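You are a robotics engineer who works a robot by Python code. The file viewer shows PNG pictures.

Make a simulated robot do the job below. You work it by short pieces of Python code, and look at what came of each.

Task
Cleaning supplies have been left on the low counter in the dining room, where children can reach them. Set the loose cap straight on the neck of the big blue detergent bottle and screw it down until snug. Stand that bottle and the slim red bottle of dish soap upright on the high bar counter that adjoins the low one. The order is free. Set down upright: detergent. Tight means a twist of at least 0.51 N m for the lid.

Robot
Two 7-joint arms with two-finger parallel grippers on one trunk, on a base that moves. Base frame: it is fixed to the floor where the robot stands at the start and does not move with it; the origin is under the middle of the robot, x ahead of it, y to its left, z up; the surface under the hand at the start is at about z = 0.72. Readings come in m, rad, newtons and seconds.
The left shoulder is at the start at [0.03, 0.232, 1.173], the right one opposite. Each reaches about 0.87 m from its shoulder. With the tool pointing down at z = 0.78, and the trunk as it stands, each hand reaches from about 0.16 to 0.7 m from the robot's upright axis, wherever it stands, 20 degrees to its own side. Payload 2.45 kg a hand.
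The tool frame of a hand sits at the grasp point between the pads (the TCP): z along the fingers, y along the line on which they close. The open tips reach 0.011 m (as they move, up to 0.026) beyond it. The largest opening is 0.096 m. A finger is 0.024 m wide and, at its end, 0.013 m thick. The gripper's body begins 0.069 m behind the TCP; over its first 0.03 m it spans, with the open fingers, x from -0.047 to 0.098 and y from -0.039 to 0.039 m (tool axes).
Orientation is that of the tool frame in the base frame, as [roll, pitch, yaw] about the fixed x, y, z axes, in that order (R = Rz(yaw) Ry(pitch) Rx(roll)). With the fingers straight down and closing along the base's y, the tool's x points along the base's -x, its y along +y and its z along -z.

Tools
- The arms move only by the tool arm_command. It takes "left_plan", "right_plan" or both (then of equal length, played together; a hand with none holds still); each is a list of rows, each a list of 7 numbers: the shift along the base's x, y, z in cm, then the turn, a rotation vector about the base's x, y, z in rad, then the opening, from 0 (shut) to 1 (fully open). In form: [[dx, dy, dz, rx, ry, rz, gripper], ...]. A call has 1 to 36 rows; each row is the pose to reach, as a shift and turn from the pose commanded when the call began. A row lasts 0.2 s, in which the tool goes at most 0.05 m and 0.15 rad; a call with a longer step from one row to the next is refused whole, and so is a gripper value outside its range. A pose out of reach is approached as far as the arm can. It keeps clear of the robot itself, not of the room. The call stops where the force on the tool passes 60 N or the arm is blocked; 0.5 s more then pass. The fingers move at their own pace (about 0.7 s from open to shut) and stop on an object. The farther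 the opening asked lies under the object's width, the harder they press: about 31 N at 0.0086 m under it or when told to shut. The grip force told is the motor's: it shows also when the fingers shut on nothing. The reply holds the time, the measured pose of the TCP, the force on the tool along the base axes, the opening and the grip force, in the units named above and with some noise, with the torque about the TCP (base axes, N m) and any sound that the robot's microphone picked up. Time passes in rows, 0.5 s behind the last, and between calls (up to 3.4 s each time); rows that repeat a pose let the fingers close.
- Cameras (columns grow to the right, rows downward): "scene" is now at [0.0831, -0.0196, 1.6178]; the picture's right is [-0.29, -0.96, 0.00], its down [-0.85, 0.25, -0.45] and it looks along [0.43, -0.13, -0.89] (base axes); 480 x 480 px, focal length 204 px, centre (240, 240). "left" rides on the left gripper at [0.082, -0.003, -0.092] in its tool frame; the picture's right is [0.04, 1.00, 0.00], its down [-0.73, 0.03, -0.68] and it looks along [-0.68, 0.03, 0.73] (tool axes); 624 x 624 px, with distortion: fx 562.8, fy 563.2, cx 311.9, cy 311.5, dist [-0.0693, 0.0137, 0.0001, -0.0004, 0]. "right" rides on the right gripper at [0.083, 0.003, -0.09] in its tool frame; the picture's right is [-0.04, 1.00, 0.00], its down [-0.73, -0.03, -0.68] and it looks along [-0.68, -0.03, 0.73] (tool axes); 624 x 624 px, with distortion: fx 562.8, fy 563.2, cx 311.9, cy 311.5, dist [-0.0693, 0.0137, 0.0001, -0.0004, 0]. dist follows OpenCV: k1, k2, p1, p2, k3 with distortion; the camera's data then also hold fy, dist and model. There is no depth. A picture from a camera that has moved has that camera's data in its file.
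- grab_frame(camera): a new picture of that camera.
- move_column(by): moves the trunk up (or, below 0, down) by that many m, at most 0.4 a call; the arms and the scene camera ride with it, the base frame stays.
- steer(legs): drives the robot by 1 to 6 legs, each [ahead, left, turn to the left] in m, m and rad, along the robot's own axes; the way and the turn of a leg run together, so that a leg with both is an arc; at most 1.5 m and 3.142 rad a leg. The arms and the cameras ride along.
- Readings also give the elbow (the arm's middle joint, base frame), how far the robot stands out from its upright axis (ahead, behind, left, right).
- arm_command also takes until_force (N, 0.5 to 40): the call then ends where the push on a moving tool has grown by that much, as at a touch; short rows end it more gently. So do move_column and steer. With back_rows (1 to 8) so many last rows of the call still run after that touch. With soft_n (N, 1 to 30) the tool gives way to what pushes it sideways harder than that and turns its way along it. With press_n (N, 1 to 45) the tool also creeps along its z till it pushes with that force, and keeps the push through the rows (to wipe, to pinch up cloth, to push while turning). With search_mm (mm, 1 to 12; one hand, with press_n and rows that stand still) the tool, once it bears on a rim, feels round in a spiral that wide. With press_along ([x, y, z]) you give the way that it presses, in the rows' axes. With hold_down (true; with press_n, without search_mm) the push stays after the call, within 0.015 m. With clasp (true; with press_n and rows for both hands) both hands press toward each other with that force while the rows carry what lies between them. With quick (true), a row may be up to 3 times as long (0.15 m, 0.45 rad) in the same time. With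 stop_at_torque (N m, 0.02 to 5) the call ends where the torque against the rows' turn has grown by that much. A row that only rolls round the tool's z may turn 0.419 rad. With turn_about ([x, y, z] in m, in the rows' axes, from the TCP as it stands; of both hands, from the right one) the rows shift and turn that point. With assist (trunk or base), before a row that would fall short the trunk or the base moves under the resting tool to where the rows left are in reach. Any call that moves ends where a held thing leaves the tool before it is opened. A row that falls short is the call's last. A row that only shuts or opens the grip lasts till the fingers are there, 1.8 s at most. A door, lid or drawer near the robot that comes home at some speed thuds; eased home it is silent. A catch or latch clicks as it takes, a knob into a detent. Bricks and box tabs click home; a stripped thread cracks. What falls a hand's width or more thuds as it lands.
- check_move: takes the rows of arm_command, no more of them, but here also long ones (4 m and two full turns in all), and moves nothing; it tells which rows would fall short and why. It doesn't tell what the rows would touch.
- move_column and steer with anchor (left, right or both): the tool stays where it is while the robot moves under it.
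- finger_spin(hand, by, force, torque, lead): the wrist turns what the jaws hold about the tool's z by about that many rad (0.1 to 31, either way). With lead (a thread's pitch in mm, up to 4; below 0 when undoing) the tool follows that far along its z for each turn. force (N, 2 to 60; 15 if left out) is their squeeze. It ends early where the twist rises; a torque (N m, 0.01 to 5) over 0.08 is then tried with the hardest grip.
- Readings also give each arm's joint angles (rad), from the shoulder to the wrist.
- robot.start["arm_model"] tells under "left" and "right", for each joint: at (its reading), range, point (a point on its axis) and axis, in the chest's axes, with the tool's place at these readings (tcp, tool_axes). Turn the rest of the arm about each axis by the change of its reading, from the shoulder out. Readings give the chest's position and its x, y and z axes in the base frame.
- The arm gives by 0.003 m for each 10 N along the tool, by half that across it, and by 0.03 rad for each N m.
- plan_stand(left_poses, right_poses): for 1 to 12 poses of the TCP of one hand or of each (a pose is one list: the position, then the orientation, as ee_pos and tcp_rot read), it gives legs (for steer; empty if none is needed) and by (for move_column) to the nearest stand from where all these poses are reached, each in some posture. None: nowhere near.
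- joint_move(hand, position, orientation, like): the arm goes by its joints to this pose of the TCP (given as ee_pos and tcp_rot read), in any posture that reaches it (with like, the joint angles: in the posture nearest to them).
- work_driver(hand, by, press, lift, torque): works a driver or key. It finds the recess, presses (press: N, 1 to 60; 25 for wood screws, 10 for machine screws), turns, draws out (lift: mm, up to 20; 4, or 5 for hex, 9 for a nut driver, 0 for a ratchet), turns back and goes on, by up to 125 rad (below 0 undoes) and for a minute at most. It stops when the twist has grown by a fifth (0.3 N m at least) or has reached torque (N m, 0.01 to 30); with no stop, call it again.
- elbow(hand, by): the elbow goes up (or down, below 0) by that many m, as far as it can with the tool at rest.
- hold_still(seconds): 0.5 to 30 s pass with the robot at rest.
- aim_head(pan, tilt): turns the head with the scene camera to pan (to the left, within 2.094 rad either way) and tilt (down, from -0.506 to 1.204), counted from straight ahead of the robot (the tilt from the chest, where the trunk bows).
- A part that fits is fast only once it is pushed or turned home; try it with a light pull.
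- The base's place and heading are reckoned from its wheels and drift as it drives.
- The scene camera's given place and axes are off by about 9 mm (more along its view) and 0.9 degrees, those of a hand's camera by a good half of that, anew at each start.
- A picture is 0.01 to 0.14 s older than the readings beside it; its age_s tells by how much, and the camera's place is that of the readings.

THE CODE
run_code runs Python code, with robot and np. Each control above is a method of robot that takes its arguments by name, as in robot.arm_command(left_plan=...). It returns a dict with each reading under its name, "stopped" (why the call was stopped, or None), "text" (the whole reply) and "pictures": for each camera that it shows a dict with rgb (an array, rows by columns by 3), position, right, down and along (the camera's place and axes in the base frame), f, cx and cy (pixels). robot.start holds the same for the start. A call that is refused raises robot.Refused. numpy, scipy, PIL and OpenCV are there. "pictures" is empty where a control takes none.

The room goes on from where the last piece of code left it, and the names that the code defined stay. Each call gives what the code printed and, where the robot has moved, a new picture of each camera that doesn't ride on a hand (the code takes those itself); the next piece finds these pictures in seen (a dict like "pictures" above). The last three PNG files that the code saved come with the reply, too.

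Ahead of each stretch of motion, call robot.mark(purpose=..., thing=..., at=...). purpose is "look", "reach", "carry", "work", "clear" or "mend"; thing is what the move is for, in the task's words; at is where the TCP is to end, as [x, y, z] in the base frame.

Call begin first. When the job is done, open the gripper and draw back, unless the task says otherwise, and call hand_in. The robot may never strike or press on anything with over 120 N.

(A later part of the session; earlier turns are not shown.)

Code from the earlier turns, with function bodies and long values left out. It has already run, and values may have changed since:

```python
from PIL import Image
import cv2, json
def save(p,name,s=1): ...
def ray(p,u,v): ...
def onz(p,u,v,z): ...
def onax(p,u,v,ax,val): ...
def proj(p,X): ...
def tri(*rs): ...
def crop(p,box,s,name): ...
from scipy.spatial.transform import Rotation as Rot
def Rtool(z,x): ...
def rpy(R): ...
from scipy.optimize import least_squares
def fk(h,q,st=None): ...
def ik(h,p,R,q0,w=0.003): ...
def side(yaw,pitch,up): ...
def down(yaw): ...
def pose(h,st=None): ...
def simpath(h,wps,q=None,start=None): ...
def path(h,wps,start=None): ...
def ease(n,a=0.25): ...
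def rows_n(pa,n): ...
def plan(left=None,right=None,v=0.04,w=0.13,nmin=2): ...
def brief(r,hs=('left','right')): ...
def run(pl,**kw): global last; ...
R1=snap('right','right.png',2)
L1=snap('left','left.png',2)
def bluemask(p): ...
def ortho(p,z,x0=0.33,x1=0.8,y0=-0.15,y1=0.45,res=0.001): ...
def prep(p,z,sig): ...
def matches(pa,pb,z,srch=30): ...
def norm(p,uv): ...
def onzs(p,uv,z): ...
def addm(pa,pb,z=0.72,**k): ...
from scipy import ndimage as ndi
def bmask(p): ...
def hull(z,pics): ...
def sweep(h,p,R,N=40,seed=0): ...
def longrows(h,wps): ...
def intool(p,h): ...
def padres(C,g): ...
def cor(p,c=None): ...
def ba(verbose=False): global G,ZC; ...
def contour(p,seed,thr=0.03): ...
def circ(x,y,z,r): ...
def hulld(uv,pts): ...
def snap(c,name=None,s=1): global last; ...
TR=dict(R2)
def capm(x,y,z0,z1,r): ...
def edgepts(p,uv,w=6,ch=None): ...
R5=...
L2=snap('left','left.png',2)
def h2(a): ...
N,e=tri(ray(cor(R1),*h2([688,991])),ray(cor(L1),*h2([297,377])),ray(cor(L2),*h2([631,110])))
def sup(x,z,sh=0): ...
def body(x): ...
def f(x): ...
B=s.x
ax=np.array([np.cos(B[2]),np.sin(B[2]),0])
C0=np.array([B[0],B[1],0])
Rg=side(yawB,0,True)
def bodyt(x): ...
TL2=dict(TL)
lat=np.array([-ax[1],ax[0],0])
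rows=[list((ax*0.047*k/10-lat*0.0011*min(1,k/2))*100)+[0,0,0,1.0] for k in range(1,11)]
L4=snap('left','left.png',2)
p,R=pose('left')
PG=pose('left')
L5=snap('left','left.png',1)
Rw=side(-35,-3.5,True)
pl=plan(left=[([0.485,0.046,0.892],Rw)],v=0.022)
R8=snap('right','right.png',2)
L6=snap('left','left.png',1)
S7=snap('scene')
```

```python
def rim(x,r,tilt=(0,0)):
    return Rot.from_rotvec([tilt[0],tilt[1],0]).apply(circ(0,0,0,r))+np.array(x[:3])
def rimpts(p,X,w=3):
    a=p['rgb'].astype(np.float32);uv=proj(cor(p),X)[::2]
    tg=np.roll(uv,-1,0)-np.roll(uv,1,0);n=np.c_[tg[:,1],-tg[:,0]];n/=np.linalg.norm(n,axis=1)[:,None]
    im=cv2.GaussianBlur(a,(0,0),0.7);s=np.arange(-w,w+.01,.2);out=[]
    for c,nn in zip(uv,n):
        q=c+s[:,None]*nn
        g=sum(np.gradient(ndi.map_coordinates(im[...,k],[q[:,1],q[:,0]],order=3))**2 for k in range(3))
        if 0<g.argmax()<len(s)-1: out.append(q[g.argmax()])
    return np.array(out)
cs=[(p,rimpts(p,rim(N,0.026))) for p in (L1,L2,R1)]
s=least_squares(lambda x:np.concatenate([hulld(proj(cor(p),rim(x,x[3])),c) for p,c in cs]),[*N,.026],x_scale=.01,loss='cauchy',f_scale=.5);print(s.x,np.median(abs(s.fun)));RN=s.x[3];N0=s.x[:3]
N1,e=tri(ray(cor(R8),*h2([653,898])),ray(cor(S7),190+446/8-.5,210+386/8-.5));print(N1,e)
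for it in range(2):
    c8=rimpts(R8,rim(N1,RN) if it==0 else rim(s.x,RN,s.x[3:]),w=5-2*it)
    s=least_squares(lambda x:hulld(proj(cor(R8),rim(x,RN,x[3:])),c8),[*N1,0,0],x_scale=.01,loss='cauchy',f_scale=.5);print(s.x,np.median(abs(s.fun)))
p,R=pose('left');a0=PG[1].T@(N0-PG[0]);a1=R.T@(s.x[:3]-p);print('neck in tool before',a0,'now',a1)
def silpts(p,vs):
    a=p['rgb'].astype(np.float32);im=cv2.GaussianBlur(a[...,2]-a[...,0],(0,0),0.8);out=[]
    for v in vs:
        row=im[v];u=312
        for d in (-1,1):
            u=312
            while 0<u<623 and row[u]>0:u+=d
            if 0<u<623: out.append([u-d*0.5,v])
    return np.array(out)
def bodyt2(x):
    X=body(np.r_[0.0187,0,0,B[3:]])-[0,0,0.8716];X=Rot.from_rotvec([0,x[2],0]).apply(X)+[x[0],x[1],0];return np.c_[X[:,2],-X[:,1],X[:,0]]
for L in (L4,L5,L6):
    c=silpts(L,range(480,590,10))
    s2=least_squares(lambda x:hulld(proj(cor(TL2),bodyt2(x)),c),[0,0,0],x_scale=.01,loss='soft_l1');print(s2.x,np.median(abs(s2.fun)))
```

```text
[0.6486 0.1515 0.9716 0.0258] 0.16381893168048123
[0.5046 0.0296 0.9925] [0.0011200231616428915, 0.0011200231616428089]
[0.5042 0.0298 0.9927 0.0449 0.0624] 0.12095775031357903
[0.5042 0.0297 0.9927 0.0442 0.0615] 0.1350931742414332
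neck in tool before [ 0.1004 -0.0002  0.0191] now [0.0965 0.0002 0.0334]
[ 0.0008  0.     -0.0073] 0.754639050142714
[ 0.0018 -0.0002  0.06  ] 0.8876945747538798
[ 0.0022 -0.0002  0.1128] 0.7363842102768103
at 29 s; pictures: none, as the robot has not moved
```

```python
axw=np.array([np.cos(np.radians(-35)),np.sin(np.radians(-35)),0]);latw=np.array([-axw[1],axw[0],0])
rv=-np.array([0.0445,0.062,0])
rows=[[0,0,-z,*(rv*k),0.7] for z,k in [(0.3,.2),(0.7,.45),(1.1,.7),(1.5,.9),(1.8,1),(2.0,1),(2.15,1),(2.3,1),(2.4,1),(2.5,1)]]
r=run({'left_plan':rows},until_force=15)
R9=snap('right','right.png',2);L7=snap('left');S8=snap('scene')
def fitrim(p,x0):
    x=np.r_[x0[:3],0,0]
    for w in (7,4,3):
        c=rimpts(p,rim(x,RN,x[3:]),w=w)
        s=least_squares(lambda x:hulld(proj(cor(p),rim(x,RN,x[3:])),c),x,x_scale=.01,loss='cauchy',f_scale=.5+w/7);x=s.x
    print('rim',x,np.median(abs(s.fun)),len(c));return x
p,R=pose('left');print('pred',p+R@a1,'pitch',np.degrees(np.arcsin(-R[2,2])))
N2=fitrim(R9,p+R@a1)
```

```text
t 31.1 stopped None
left [0.4827, 0.0461, 0.8698] [0.005, -1.417, 2.522] F [-1.0, 1.0, -8.3] T [-0.04, 0.1, 0.01] w 0.092 31.6 q [0.49, 0.695, -1.234, 1.868, -1.506, -0.6, -0.979] elb [0.1588, 0.4326, 0.9236]
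right [0.3873, -0.0905, 1.0573] [-3.142, 0.004, -2.34] F [0.1, -0.6, 0.6] T [0.0, -0.02, 0.02] w 0.0573 30.1 q [1.815, 0.606, -1.501, 2.072, -1.346, 1.648, -2.464] elb [0.3243, -0.4025, 1.2367]
  > left joints allow a turn about the tool's z of: [2.094, -4.014]
pred [0.4975 0.0355 0.9703] pitch -8.811769404949823
rim [ 0.4991  0.0351  0.9706 -0.001   0.0035] 0.18050643198631633 60
at 31 s; pictures: scene, right.png
```

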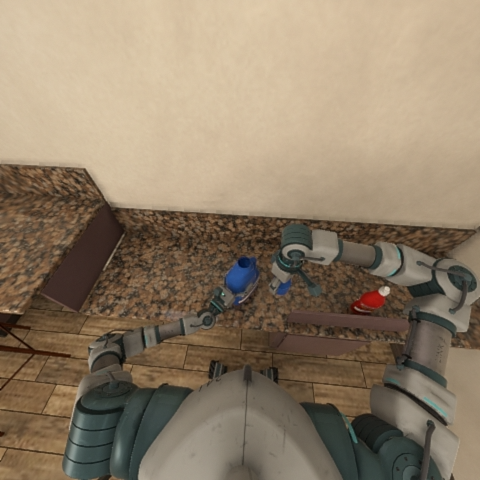

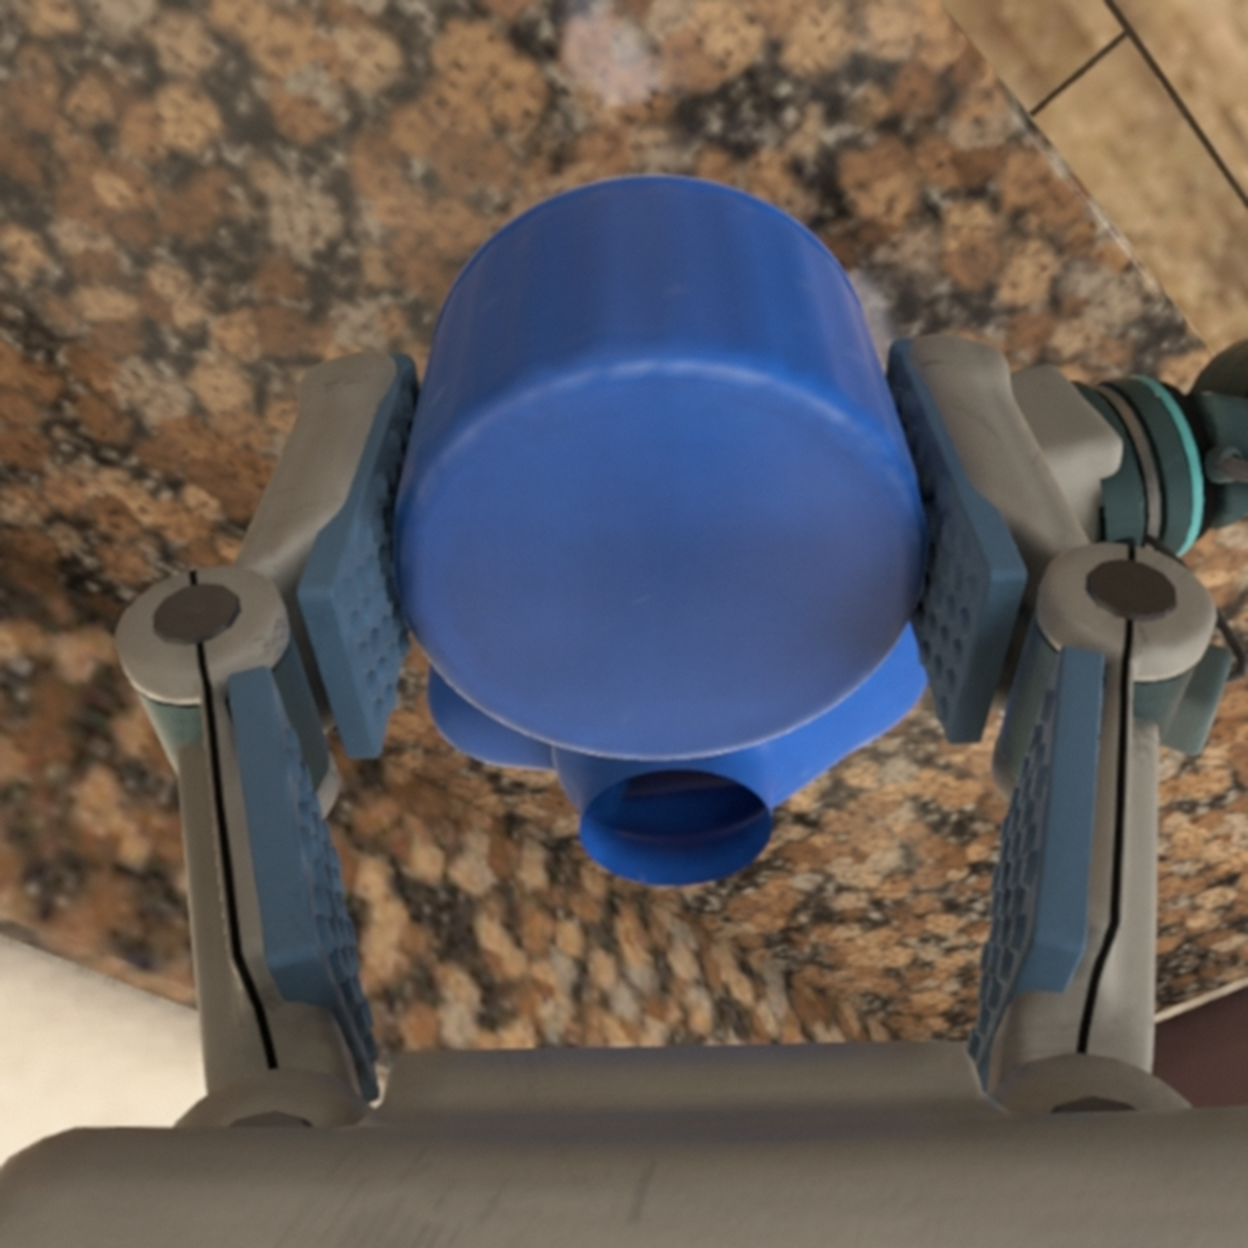

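```python
pl=plan(right=[([0.488,0.023,1.046],down(46)),([0.4993,0.0353,1.022],down(46))],v=0.03)
n=len(pl['right_plan']);pl['left_plan']=[[0,0,-0.1*(k+1)/n,0,0,0,0.7] for k in range(n)]
print(robot.check_move(**pl)['text'])
robot.mark(purpose="carry",thing="loose cap",at=[0.4993,0.0353,0.995])
r=run(pl)
R10=snap('right')
im=cv2.resize(R10['rgb'],None,fx=2,fy=2,interpolation=cv2.INTER_CUBIC)
for u,v in (proj(cor(R10),rim(N2,RN))[::3]+.25)*2: cv2.circle(im,(int(round(u)),int(round(v))),1,(255,255,0),-1)
Image.fromarray(im).save('right.png')
```

```text
every row is in reach
t 33.4 stopped None
left [0.4849, 0.0485, 0.8701] [0.076, -1.416, 2.454] F [5.3, 3.8, -5.3] T [-0.29, 0.39, -0.03] w 0.092 30.9 q [0.492, 0.691, -1.232, 1.857, -1.51, -0.6, -0.958] elb [0.1595, 0.4288, 0.9213]
right [0.4961, 0.034, 1.0325] [-3.13, 0.008, -2.338] F [-6.3, -5.8, 23.0] T [-0.18, -0.19, -0.09] w 0.0573 30.4 q [1.747, 0.164, -1.553, 1.431, -1.461, 1.625, -2.672] elb [0.3714, -0.2569, 1.2182]
  > left joints allow a turn about the tool's z of: [2.094, -3.84]
  > right joints allow a turn about the tool's z of: [6.109, -0.175]
at 33 s; pictures: scene, right.png
```

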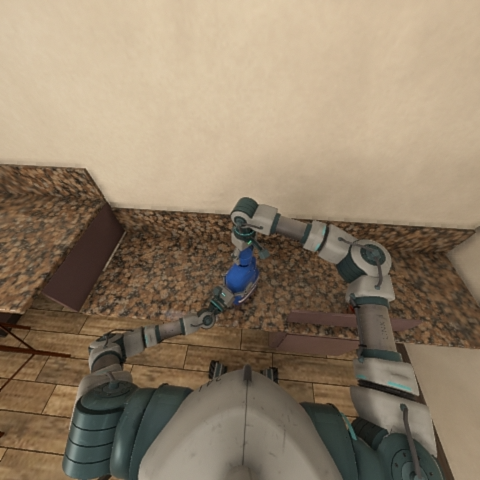

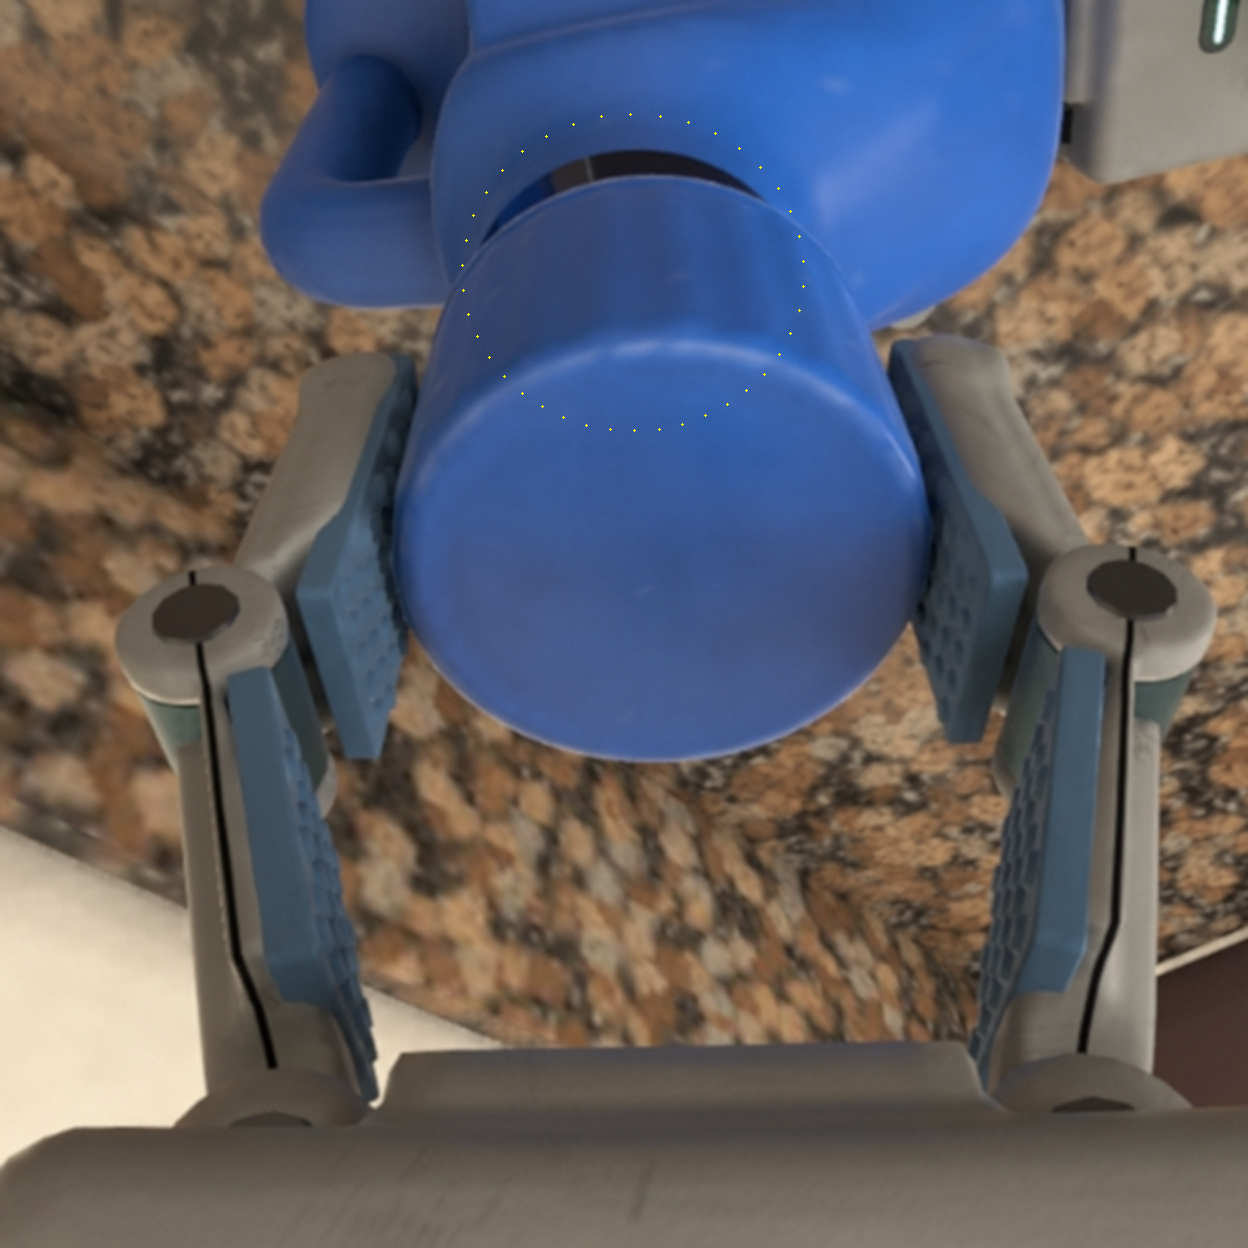

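```python
robot.mark(purpose="mend",thing="loose cap",at=[0.4993,0.0353,1.042])
r=run({'right_plan':[[-0.05,-0.05,0.7,0,0,0,0.4],[0,0,1.5,0,0,0,0.4],[0,0,2.0,0,0,0,0.4]]})
R11=snap('right');S9=snap('scene');L8=snap('left')
def show(p,Xs,name):
    im=cv2.resize(p['rgb'],None,fx=2,fy=2,interpolation=cv2.INTER_CUBIC)
    for q,X in Xs:
        for u,v in (proj(q,X)[::3]+.25)*2: cv2.circle(im,(int(round(u)),int(round(v))),1,(255,255,0),-1)
    Image.fromarray(im).save(name)
show(R11,[(cor(R11),rim(N2,RN))],'right.png')
crop(S9,(205,220,285,300),10,'a.png')
```

```text
t 35.0 stopped None
left [0.4833, 0.0457, 0.8705] [0.014, -1.415, 2.52] F [0.2, 0.7, -2.1] T [-0.04, 0.09, -0.09] w 0.092 30.7 q [0.501, 0.696, -1.248, 1.868, -1.499, -0.611, -0.981] elb [0.1632, 0.4287, 0.9224]
right [0.4982, 0.0346, 1.0433] [-3.141, 0.002, -2.338] F [-0.5, 0.3, -0.4] T [0.0, 0.03, 0.0] w 0.0573 30.3 q [1.778, 0.166, -1.559, 1.428, -1.424, 1.628, -2.677] elb [0.369, -0.2633, 1.226]
  > right joints allow a turn about the tool's z of: [6.109, -0.175]
at 35 s; pictures: scene, right.png, a.png
```

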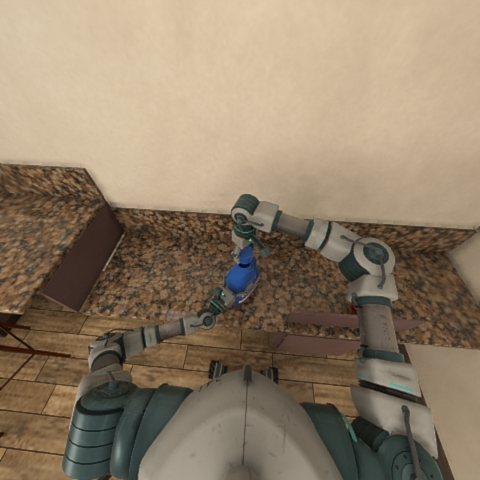

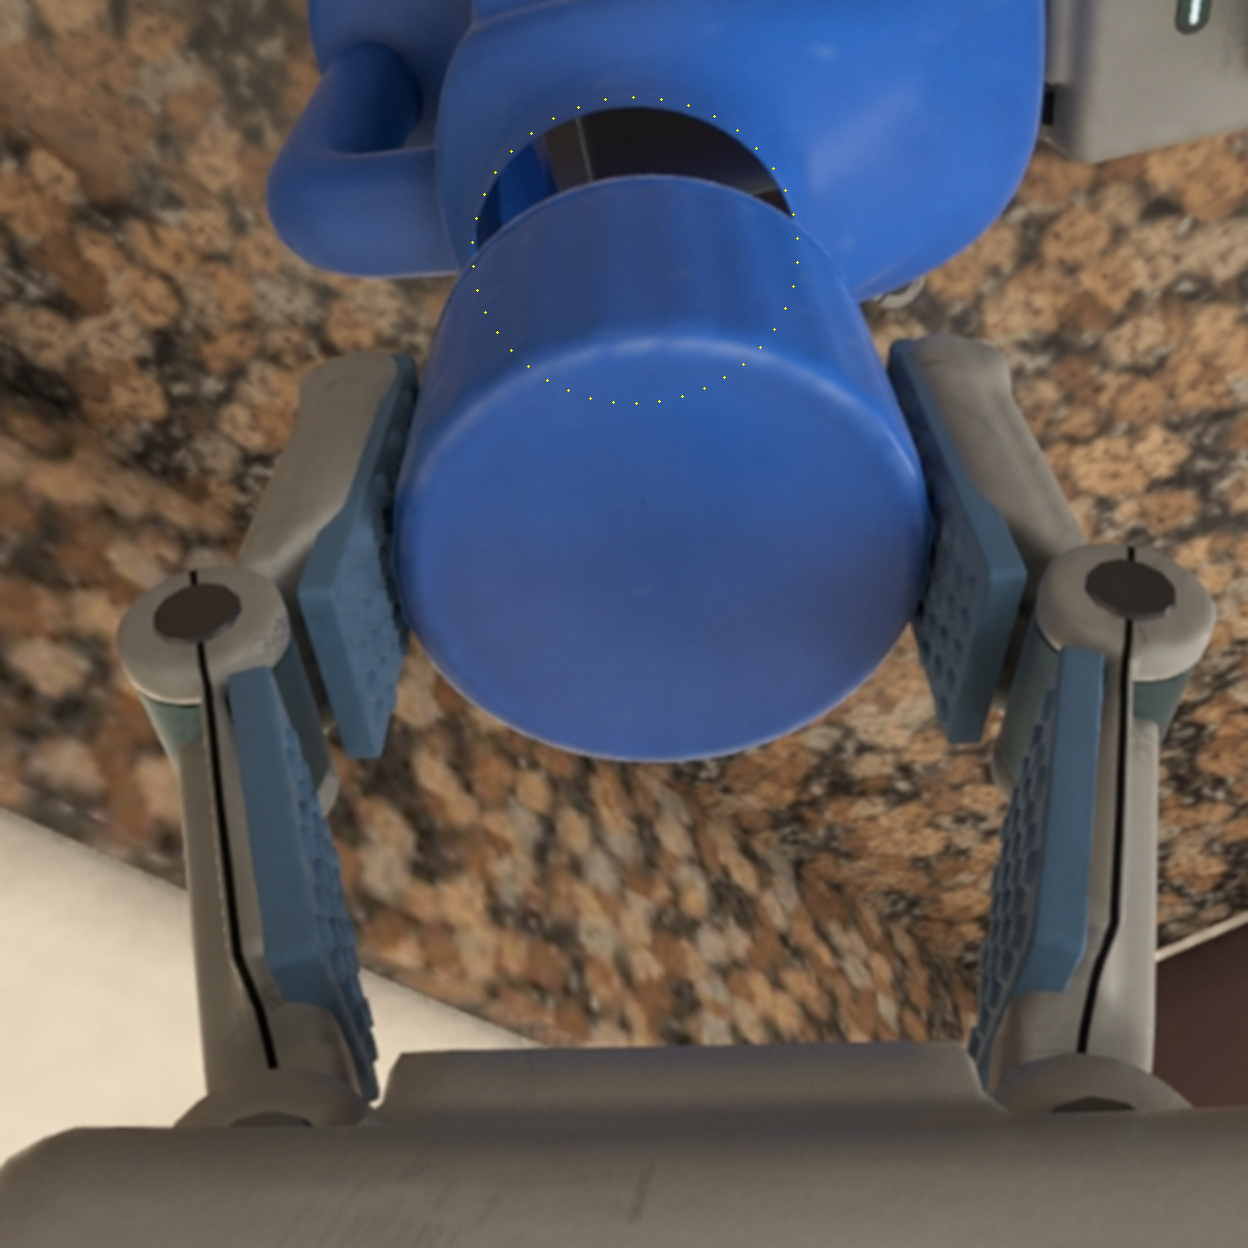

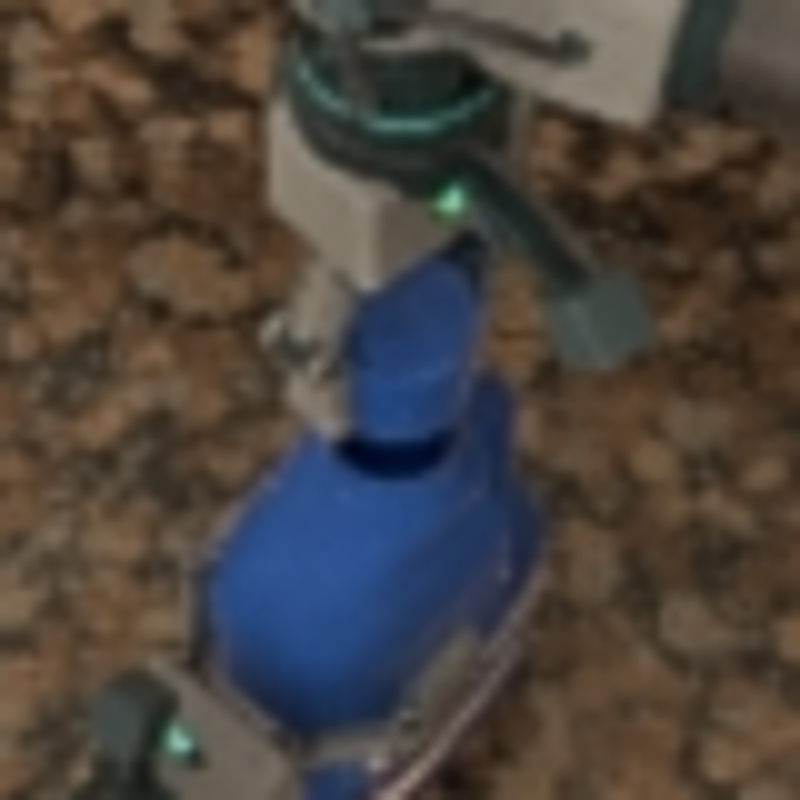

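```python
def sub_edge(p,u0,u1,v0,v1,ch):
    a=p['rgb'].astype(np.float32);im=a[...,2]-a[...,0] if ch=='b' else a.mean(2)
    pr=ndi.gaussian_filter1d(im[:,u0:u1].mean(1),0.8);g=abs(np.gradient(pr)) if ch=='b' else pr
    k=v0+g[v0:v1].argmax();return k+0.5*(g[k-1]-g[k+1])/(g[k-1]-2*g[k]+g[k+1])
for p in (R5,R9,R11):
    print(sub_edge(p,322,332,80,95,'b'),sub_edge(p,325,335,165,195,'g'),sub_edge(p,326,336,372,388,'b'))
a=np.vstack([np.hstack([p['rgb'][70:220,250:410] for p in (R9,R11)]),np.hstack([p['rgb'][260:400,250:410] for p in (R9,R11)])]).astype(float)
Image.fromarray(np.clip((a-40)*2.2,0,255).astype(np.uint8)).resize((1280,1160),Image.BICUBIC).save('a.png')
def capt(x):
    X=capm(0,0,-0.0195,0.0195,.0283)*[1,1,-1]
    return Rot.from_rotvec([0,x[3],0]).apply(X)+x[:3]
for p in (R5,R11):
    x=np.array([.0007,0,.011,0])
    for w in (5,3):
        c=edgepts(p,proj(cor(TR),capt(x)),w=w)
        c=c[(c[:,1]>185)|(c[:,1]<96)]
        s=least_squares(lambda x:hulld(proj(cor(TR),capt(x)),c),x,x_scale=.01,loss='cauchy',f_scale=.7);x=s.x
    print(x,np.median(abs(s.fun)),np.sqrt(np.diag(np.linalg.inv(s.jac.T@s.jac)))*.5)
c=rimpts(R11,rim(N2+[.001,.001,0,0,0],RN),w=4);c=c[hulld(proj(cor(TR),capt(x)),c)>4]
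s=least_squares(lambda y:hulld(proj(cor(R11),rim([y[0],y[1],0.971],RN)),c),N2[:2],x_scale=.01,loss='cauchy',f_scale=.5);print('neck',s.x,np.median(abs(s.fun)),len(c));N3=s.x
s=least_squares(lambda y:hulld(proj(cor(R11),rim(y,RN)),c),N2[:3],x_scale=.01,loss='cauchy',f_scale=.5);print('neck',s.x,np.median(abs(s.fun)),len(c))
print(intool(R11,'right')['position'],intool(R11,'right')['along'])
```

```text
87.51352033019066 182.5718879699707 376.693146109581
87.45709893107414 182.40937742590904 384.9467697329819
87.88800381869078 171.2083422243595 380.10716400295496
[0.0004 0.     0.0111 0.0248] 0.6209842970172019 [0.0001 0.     0.0001 0.007 ]
[ 0.0012  0.0003  0.0102 -0.0411] 0.5763170941389433 [0.0001 0.     0.0001 0.0059]
neck [0.5    0.0359] 0.19026061105537906 24
neck [0.4997 0.0356 0.9723] 0.07175212947687726 24
[ 0.0837  0.0042 -0.0902] [-0.6781 -0.0269  0.7345]
at 35 s; pictures: a.png
```

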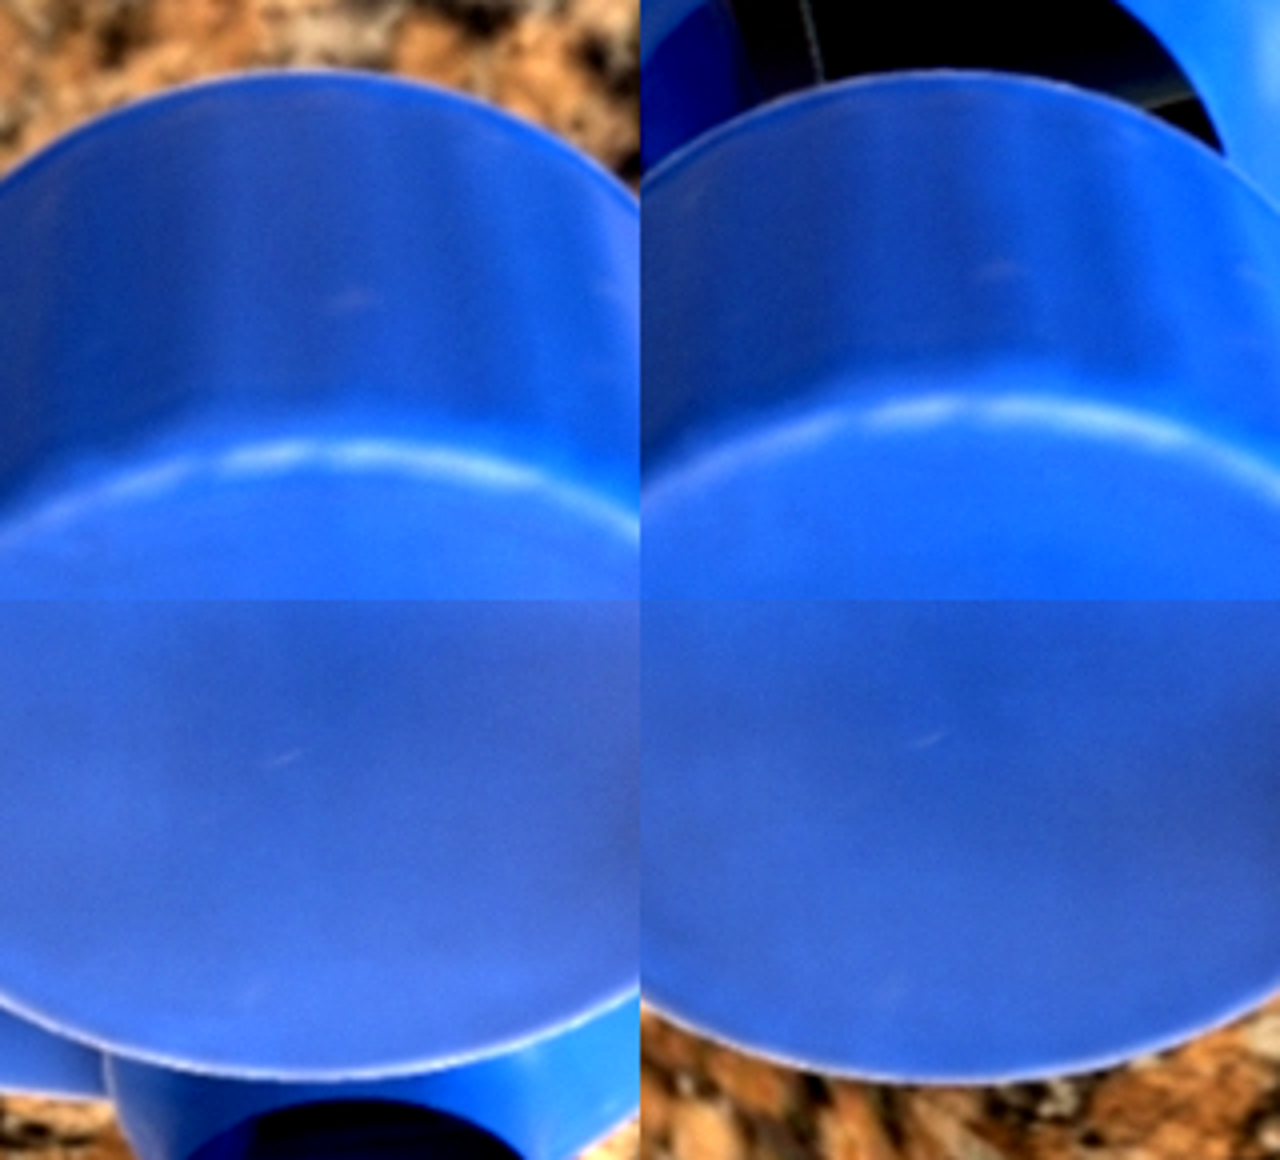

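```python
Tc=cor(TR)
F=[(onax(Tc,327,87.5,2,0.0305),-0.4),(onax(Tc,337,145,0,0.029),-8.0),(onax(Tc,330,182.4,2,-0.008),-11.2),(onax(Tc,321,299.5,2,-0.0085),-4.3),(onax(Tc,330,380,2,-0.0075),1.1)]
print([f_[0] for f_ in F])
def mv(X,y): return Rot.from_rotvec([0,y[2],0]).apply(X)+[y[0],0,y[1]]
s=least_squares(lambda y:[proj(Tc,mv(X,y))[0,1]-proj(Tc,X)[0,1]-d for X,d in F],[0,0,0],x_scale=.01);print(s.x,s.fun);CT=s.x
cb=mv(np.array([0.0005,0.0002,0.0305]),CT);print('cap bottom in tool',cb,'top',mv(np.array([0.0005,0.0002,-0.0085]),CT))
s=least_squares(lambda y:hulld(proj(Tc,rim(y,RN)),c),[0,0,.072],x_scale=.01,loss='cauchy',f_scale=.5);print('neck in tool',s.x);nt=s.x
```

```text
[array([0.0289, 0.001 , 0.0305]), array([0.029 , 0.0022, 0.0016]), array([ 0.0266,  0.0007, -0.008 ]), array([-0.0006, -0.0016, -0.0085]), array([-0.0278,  0.    , -0.0075])]
[ 0.0013 -0.0005 -0.0503] [ 0.0152 -0.2112  0.3475 -0.3733  0.2166]
cap bottom in tool [0.0003 0.0002 0.03  ] top [ 0.0022  0.0002 -0.0089]
neck in tool [-0.0023 -0.0019  0.0711]
at 35 s; pictures: none, as the robot has not moved
```

```python
p,R=pose('right')
Rd=Rot.from_rotvec([0,0.055,0]);d=R@(nt-Rd.apply(cb));rv=R[:,1]*0.055;print(d,rv)
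rows=[[d[0]*100*k,d[1]*100*k,-z,*(rv*k),0.4] for k,z in [(0.5,0.05),(1,0.15)]+[(1,0.3+0.2*i) for i in range(24)]]
robot.mark(purpose="carry",thing="loose cap",at=[0.5,0.035,1.0])
r=run({'right_plan':rows},until_force=4)
R12=snap('right','right.png',2)
```

```text
[ 0.0045  0.0016 -0.0411] [-0.0396  0.0382 -0.    ]
t 37.2 stopped stopped in row 8 (right hand): the force on the tool changed by as much as was asked; the commanded pose now lies on the row's line, as far along as the tool got
left [0.4833, 0.0458, 0.8705] [0.012, -1.414, 2.519] F [-1.0, 0.2, -8.0] T [-0.13, 0.13, 0.04] w 0.092 30.8 q [0.501, 0.696, -1.248, 1.868, -1.503, -0.611, -0.977] elb [0.1632, 0.4287, 0.9224]
right [0.5038, 0.0372, 1.0333] [3.141, -0.053, -2.338] F [0.2, -1.3, 0.7] T [0.01, -0.02, 0.01] w 0.0573 30.2 q [1.768, 0.122, -1.574, 1.344, -1.41, 1.665, -2.717] elb [0.3691, -0.2412, 1.2219]
  > right joints allow a turn about the tool's z of: [6.109, -0.175]
  > stopped in row 8 (right hand): the force on the tool changed by as much as was asked; the commanded pose now lies on the row's line, as far along as the tool got
at 37 s; pictures: scene, right.png
```

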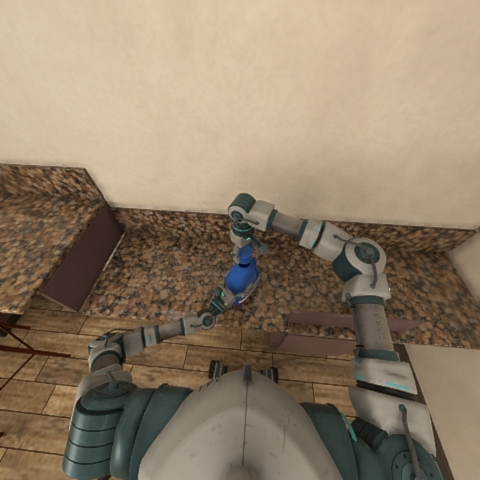

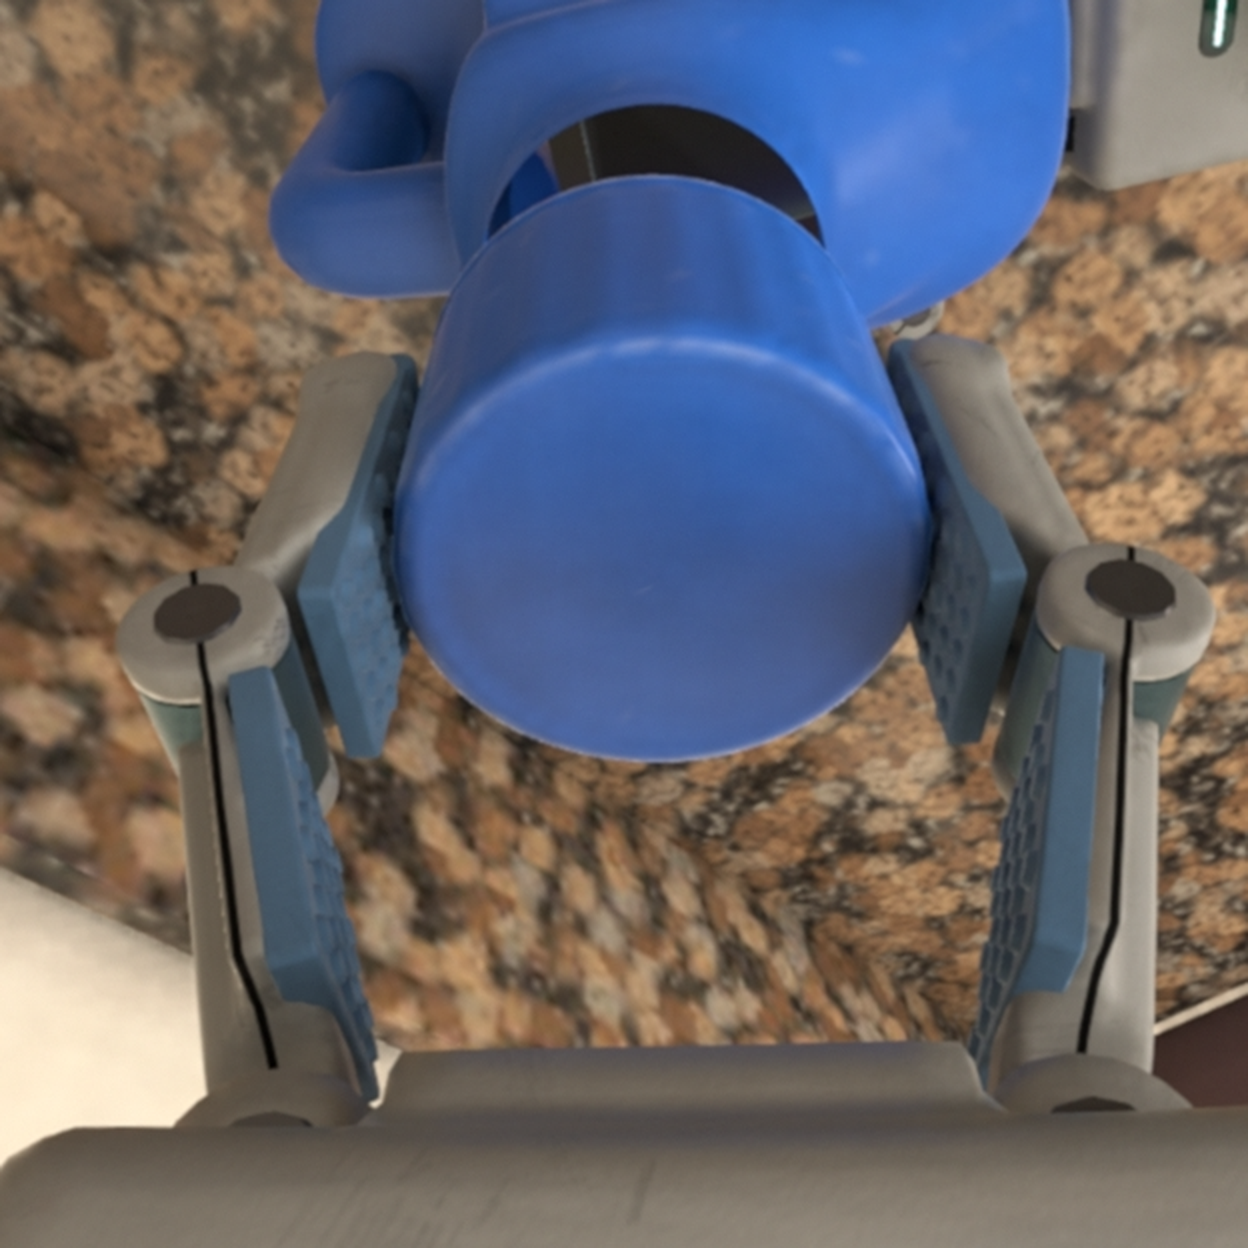

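```python
def neck_tool(p,x0):
    x=np.array(x0,float);R=pose('right',p['st'])[1];nz=R.T@[0,0,-1];tilt=[-nz[1],nz[0]]
    for w in (7,4):
        c=rimpts({**p,**{k:TR[k] for k in ('position','right','down','along')}},rim(x,RN,tilt),w=w)
        c=c[hulld(proj(Tc,capt([.0012,.0003,.0102,-.04])),c)>w+1]
        s=least_squares(lambda y:hulld(proj(Tc,rim(y,RN,tilt)),c),x,x_scale=.01,loss='cauchy',f_scale=.5+w/10);x=s.x
    at=x+nz*(cb[2]-x[2])/nz[2]
    print('neck in tool',x,'res',np.median(abs(s.fun)),len(c),'axis at cap bottom',at,'off world',R@(at-cb));return x,R@(at-cb)
x,off=neck_tool(R12,[-0.001,0,0.061])
print(intool(R12,'right')['position'])
```

```text
neck in tool [0.0003 0.001  0.0626] res 0.05638714771621167 24 axis at cap bottom [0.0021 0.001  0.03  ] off world [-0.0018 -0.0008  0.0001]
[ 0.0825  0.0032 -0.0912]
at 37 s; pictures: none, as the robot has not moved
```

```python
rows=[[off[0]*100*k,off[1]*100*k,-z,0,0,0,0.4] for k,z in [(0.7,-0.05),(1,-0.03),(1,0.05)]+[(1,0.2+0.2*i) for i in range(19)]]
r=run({'right_plan':rows},until_force=6)
R13=snap('right','right.png',2)
try: x,off=neck_tool(R13,[-0.001,0,r['right_ee_pos'][2]-0.971])
except Exception as e: print(e)
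```

```text
t 42.2 stopped stopped in row 22 (right hand): the force on the tool changed by as much as was asked; the commanded pose now lies on the row's line, as far along as the tool got
left [0.4836, 0.0457, 0.8705] [0.007, -1.415, 2.522] F [-0.7, -0.4, -13.9] T [0.01, 0.22, -0.02] w 0.092 30.4 q [0.501, 0.698, -1.248, 1.871, -1.499, -0.611, -0.981] elb [0.1599, 0.4301, 0.9251]
right [0.5021, 0.037, 1.0004] [3.134, -0.052, -2.34] F [0.3, 0.0, -0.4] T [0.06, -0.03, 0.03] w 0.0573 30.3 q [1.716, 0.136, -1.599, 1.377, -1.447, 1.616, -2.704] elb [0.375, -0.2469, 1.2101]
  > right joints allow a turn about the tool's z of: [6.109, -0.175]
  > stopped in row 22 (right hand): the force on the tool changed by as much as was asked; the commanded pose now lies on the row's line, as far along as the tool got
numpy/_core/fromnumeric.py:3860: RuntimeWarning: Mean of empty slice.
  return _methods._mean(a, axis=axis, dtype=dtype,
numpy/_core/_methods.py:144: RuntimeWarning: invalid value encountered in scalar divide
  ret = ret.dtype.type(ret / rcount)
neck in tool [-0.001   0.      0.0294] res nan 0 axis at cap bottom [-0.001 -0.     0.03 ] off world [ 0.001   0.0008 -0.0001]
at 42 s; pictures: scene, right.png
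```

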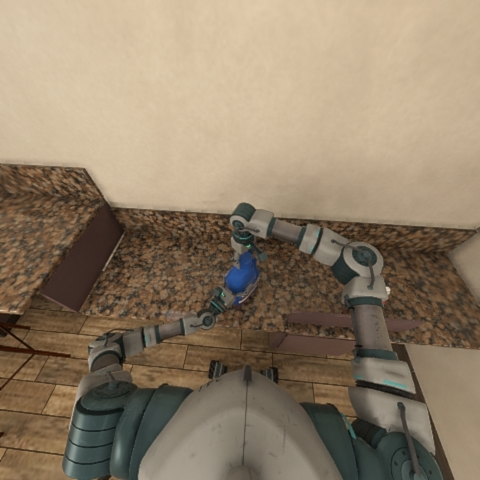

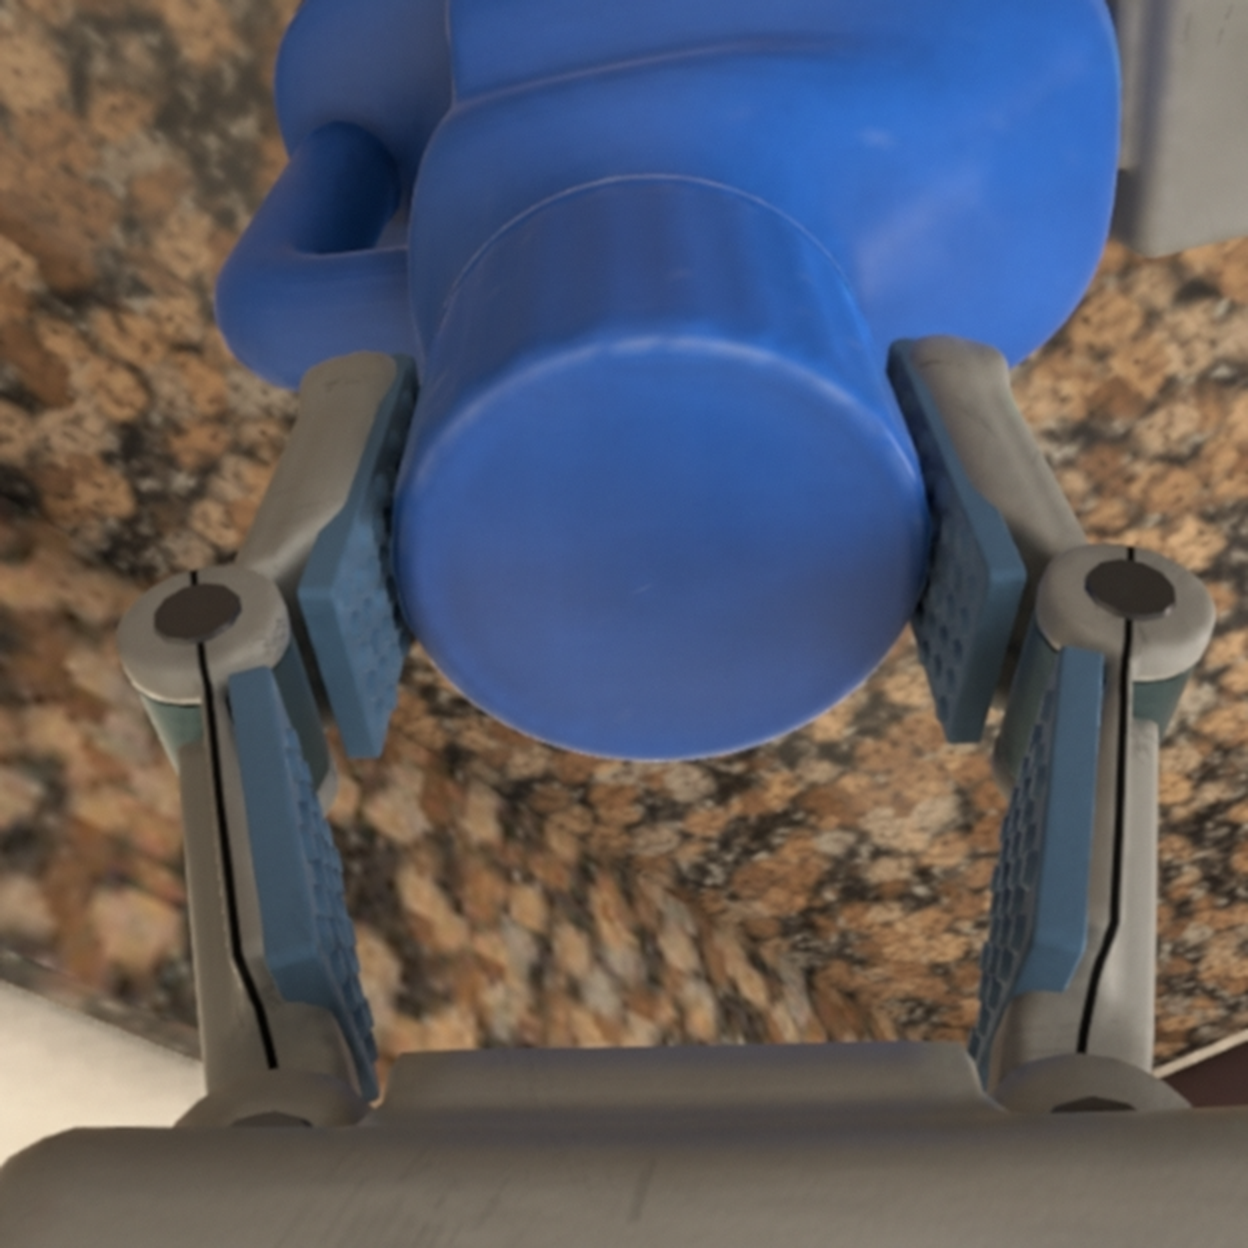

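```python
p,R=pose('right');rv=Rot.from_matrix(down(46)@R.T).as_rotvec();rv=0.5*rv+0.5*(-R[:,1]*0.054);d=R@[0.0018,0.0002,0];print(rv,d)
robot.mark(purpose="mend",thing="loose cap",at=[0.5008,0.0357,1.0])
rr=[[d[0]*100*k,d[1]*100*k,-0.05*k,*(rv*k),0.68] for k in (0.02,0.1,0.55,1)]
ll=[[0,0,-0.18*k,0,0,0,0.7] for k in (.3,.6,.85,1)]
r=run({'right_plan':rr,'left_plan':ll})
R14=snap('right','right.png',2)
for p_ in (R9,R11,R13,R14): print(sub_edge(p_,322,332,80,100,'g'),sub_edge(p_,335,345,160,200,'g'),sub_edge(p_,326,336,368,392,'g'))
```

```text
[ 0.0354 -0.0396  0.0005] [-0.0014 -0.0012  0.0001]
t 43.3 stopped None
left [0.4836, 0.046, 0.8705] [0.011, -1.412, 2.516] F [-2.3, 1.0, -4.7] T [-0.2, 0.12, -0.14] w 0.092 31.0 q [0.501, 0.696, -1.25, 1.864, -1.511, -0.613, -0.967] elb [0.1622, 0.4317, 0.9231]
right [0.4981, 0.0347, 0.9994] [-3.136, -0.005, -2.338] F [0.1, 1.4, -0.1] T [0.03, -0.03, -0.01] w 0.0649 0.0 q [1.716, 0.166, -1.599, 1.442, -1.478, 1.576, -2.672] elb [0.3729, -0.2569, 1.2053]
  > left joints allow a turn about the tool's z of: [2.094, -3.84]
  > right joints allow a turn about the tool's z of: [5.76, -0.175]
76.65209364891052 182.57317316532135 377.92855343967676
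88.67421039938927 171.6001479923725 379.23624746501446
87.58419424295425 171.07564309239388 379.8984720185399
96.12100505828857 192.3241110742092 385.1159492582083
at 43 s; pictures: scene, right.png
```

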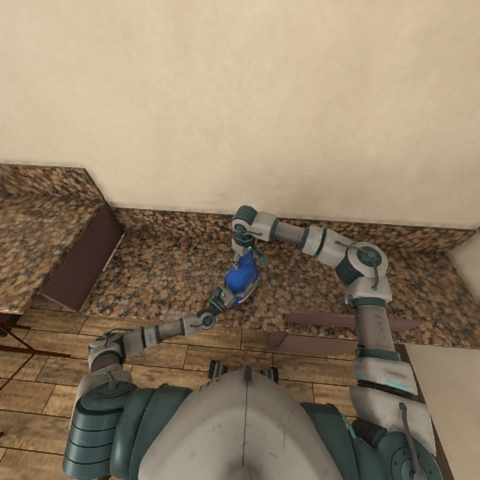

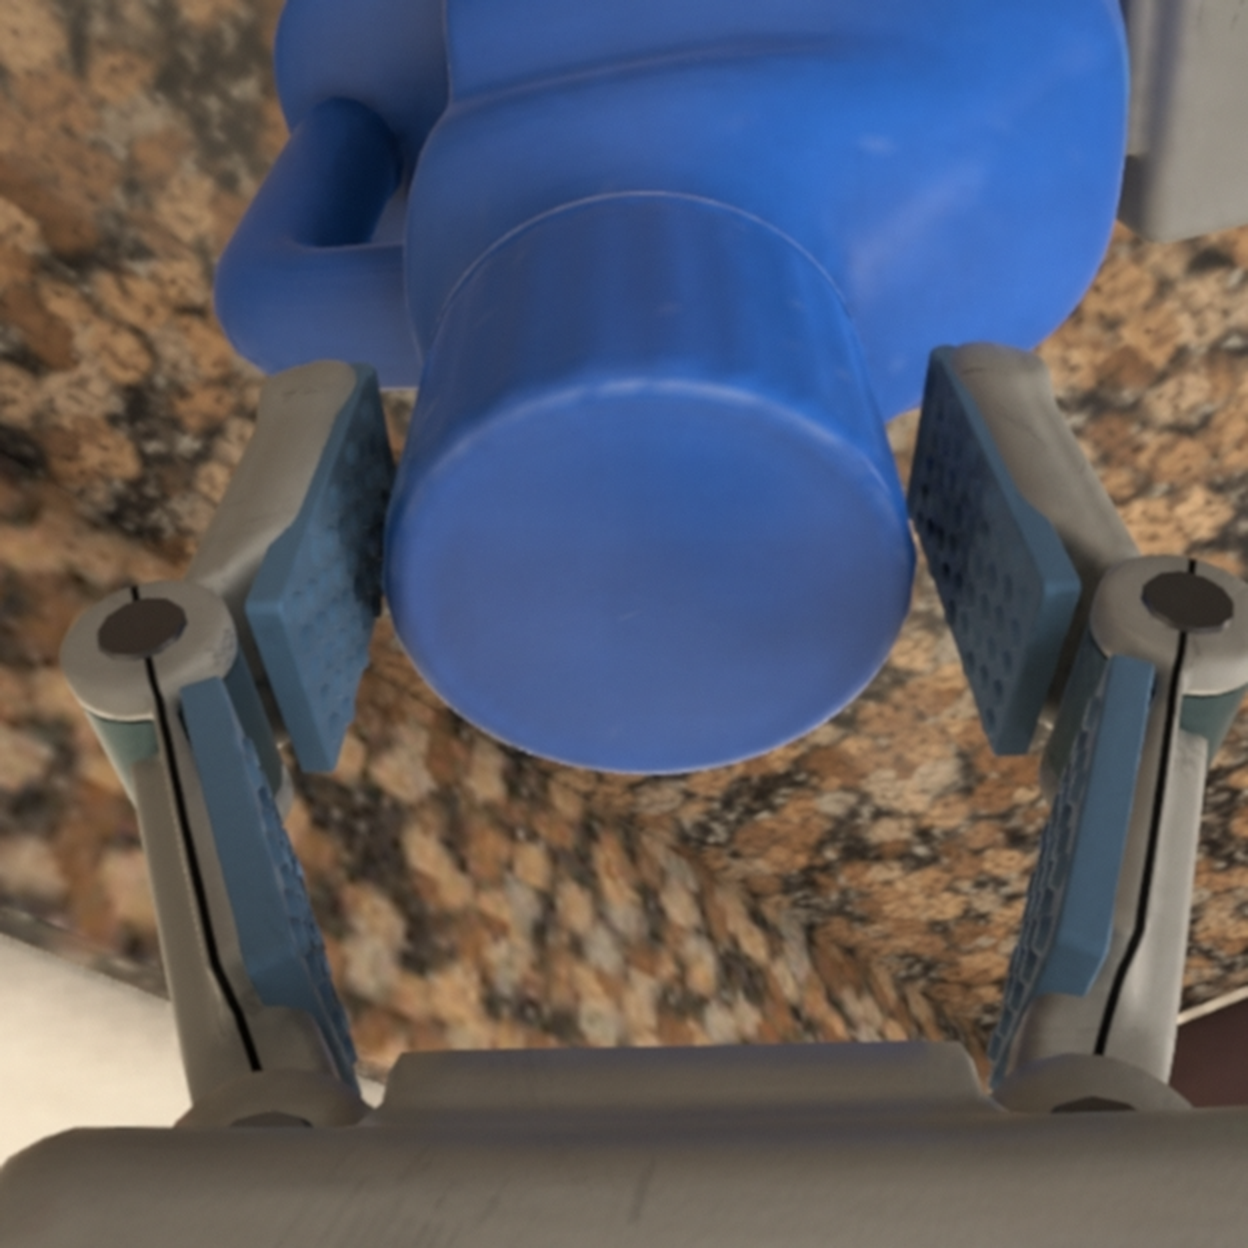

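```python
s=least_squares(lambda y:[proj(Tc,mv(X,y))[0,1]-proj(Tc,X)[0,1]-d for (X,_),d in zip(F,[8.0,9.3,9.8,9.3,7.0])],[0,0,0],x_scale=.01);print(s.x,s.fun)
cc=mv(np.array([0.0005,-0.0011,0.011]),s.x);p,R=pose('right');d=R@(cc*[1,1,0]);print(cc,d)
robot.mark(purpose="work",thing="cap",at=[0.5,0.035,0.996])
r=run({'right_plan':[[d[0]*100,d[1]*100,0,0,0,0,0.62],[d[0]*100,d[1]*100,0,0,0,0,0.45]]})
ang=np.cumsum([0.08,0.13]+[0.16]*33)
rows=[[0,0,0,0,0,-a,0.45] for a in ang]
print(robot.check_move(right_plan=rows)['text'])
```

```text
[-0.0013 -0.0012 -0.0007] [-0.151   0.1695  0.2242 -0.6914  0.4413]
[-0.0008 -0.0011  0.0098] [ 0.0014 -0.0002  0.    ]
t 44.1 stopped None
left [0.4836, 0.0461, 0.8705] [0.011, -1.41, 2.516] F [0.8, 0.7, -3.7] T [-0.16, 0.08, -0.21] w 0.092 30.8 q [0.503, 0.695, -1.25, 1.862, -1.517, -0.613, -0.963] elb [0.1627, 0.4305, 0.9253]
right [0.4993, 0.0352, 0.9997] [-3.135, -0.007, -2.336] F [-1.6, -0.5, 1.6] T [-0.04, 0.06, 0.04] w 0.0575 30.4 q [1.716, 0.164, -1.599, 1.433, -1.478, 1.58, -2.679] elb [0.3729, -0.2569, 1.2053]
  > right joints allow a turn about the tool's z of: [5.76, -0.175]
every row is in reach
at 44 s; pictures: scene
```

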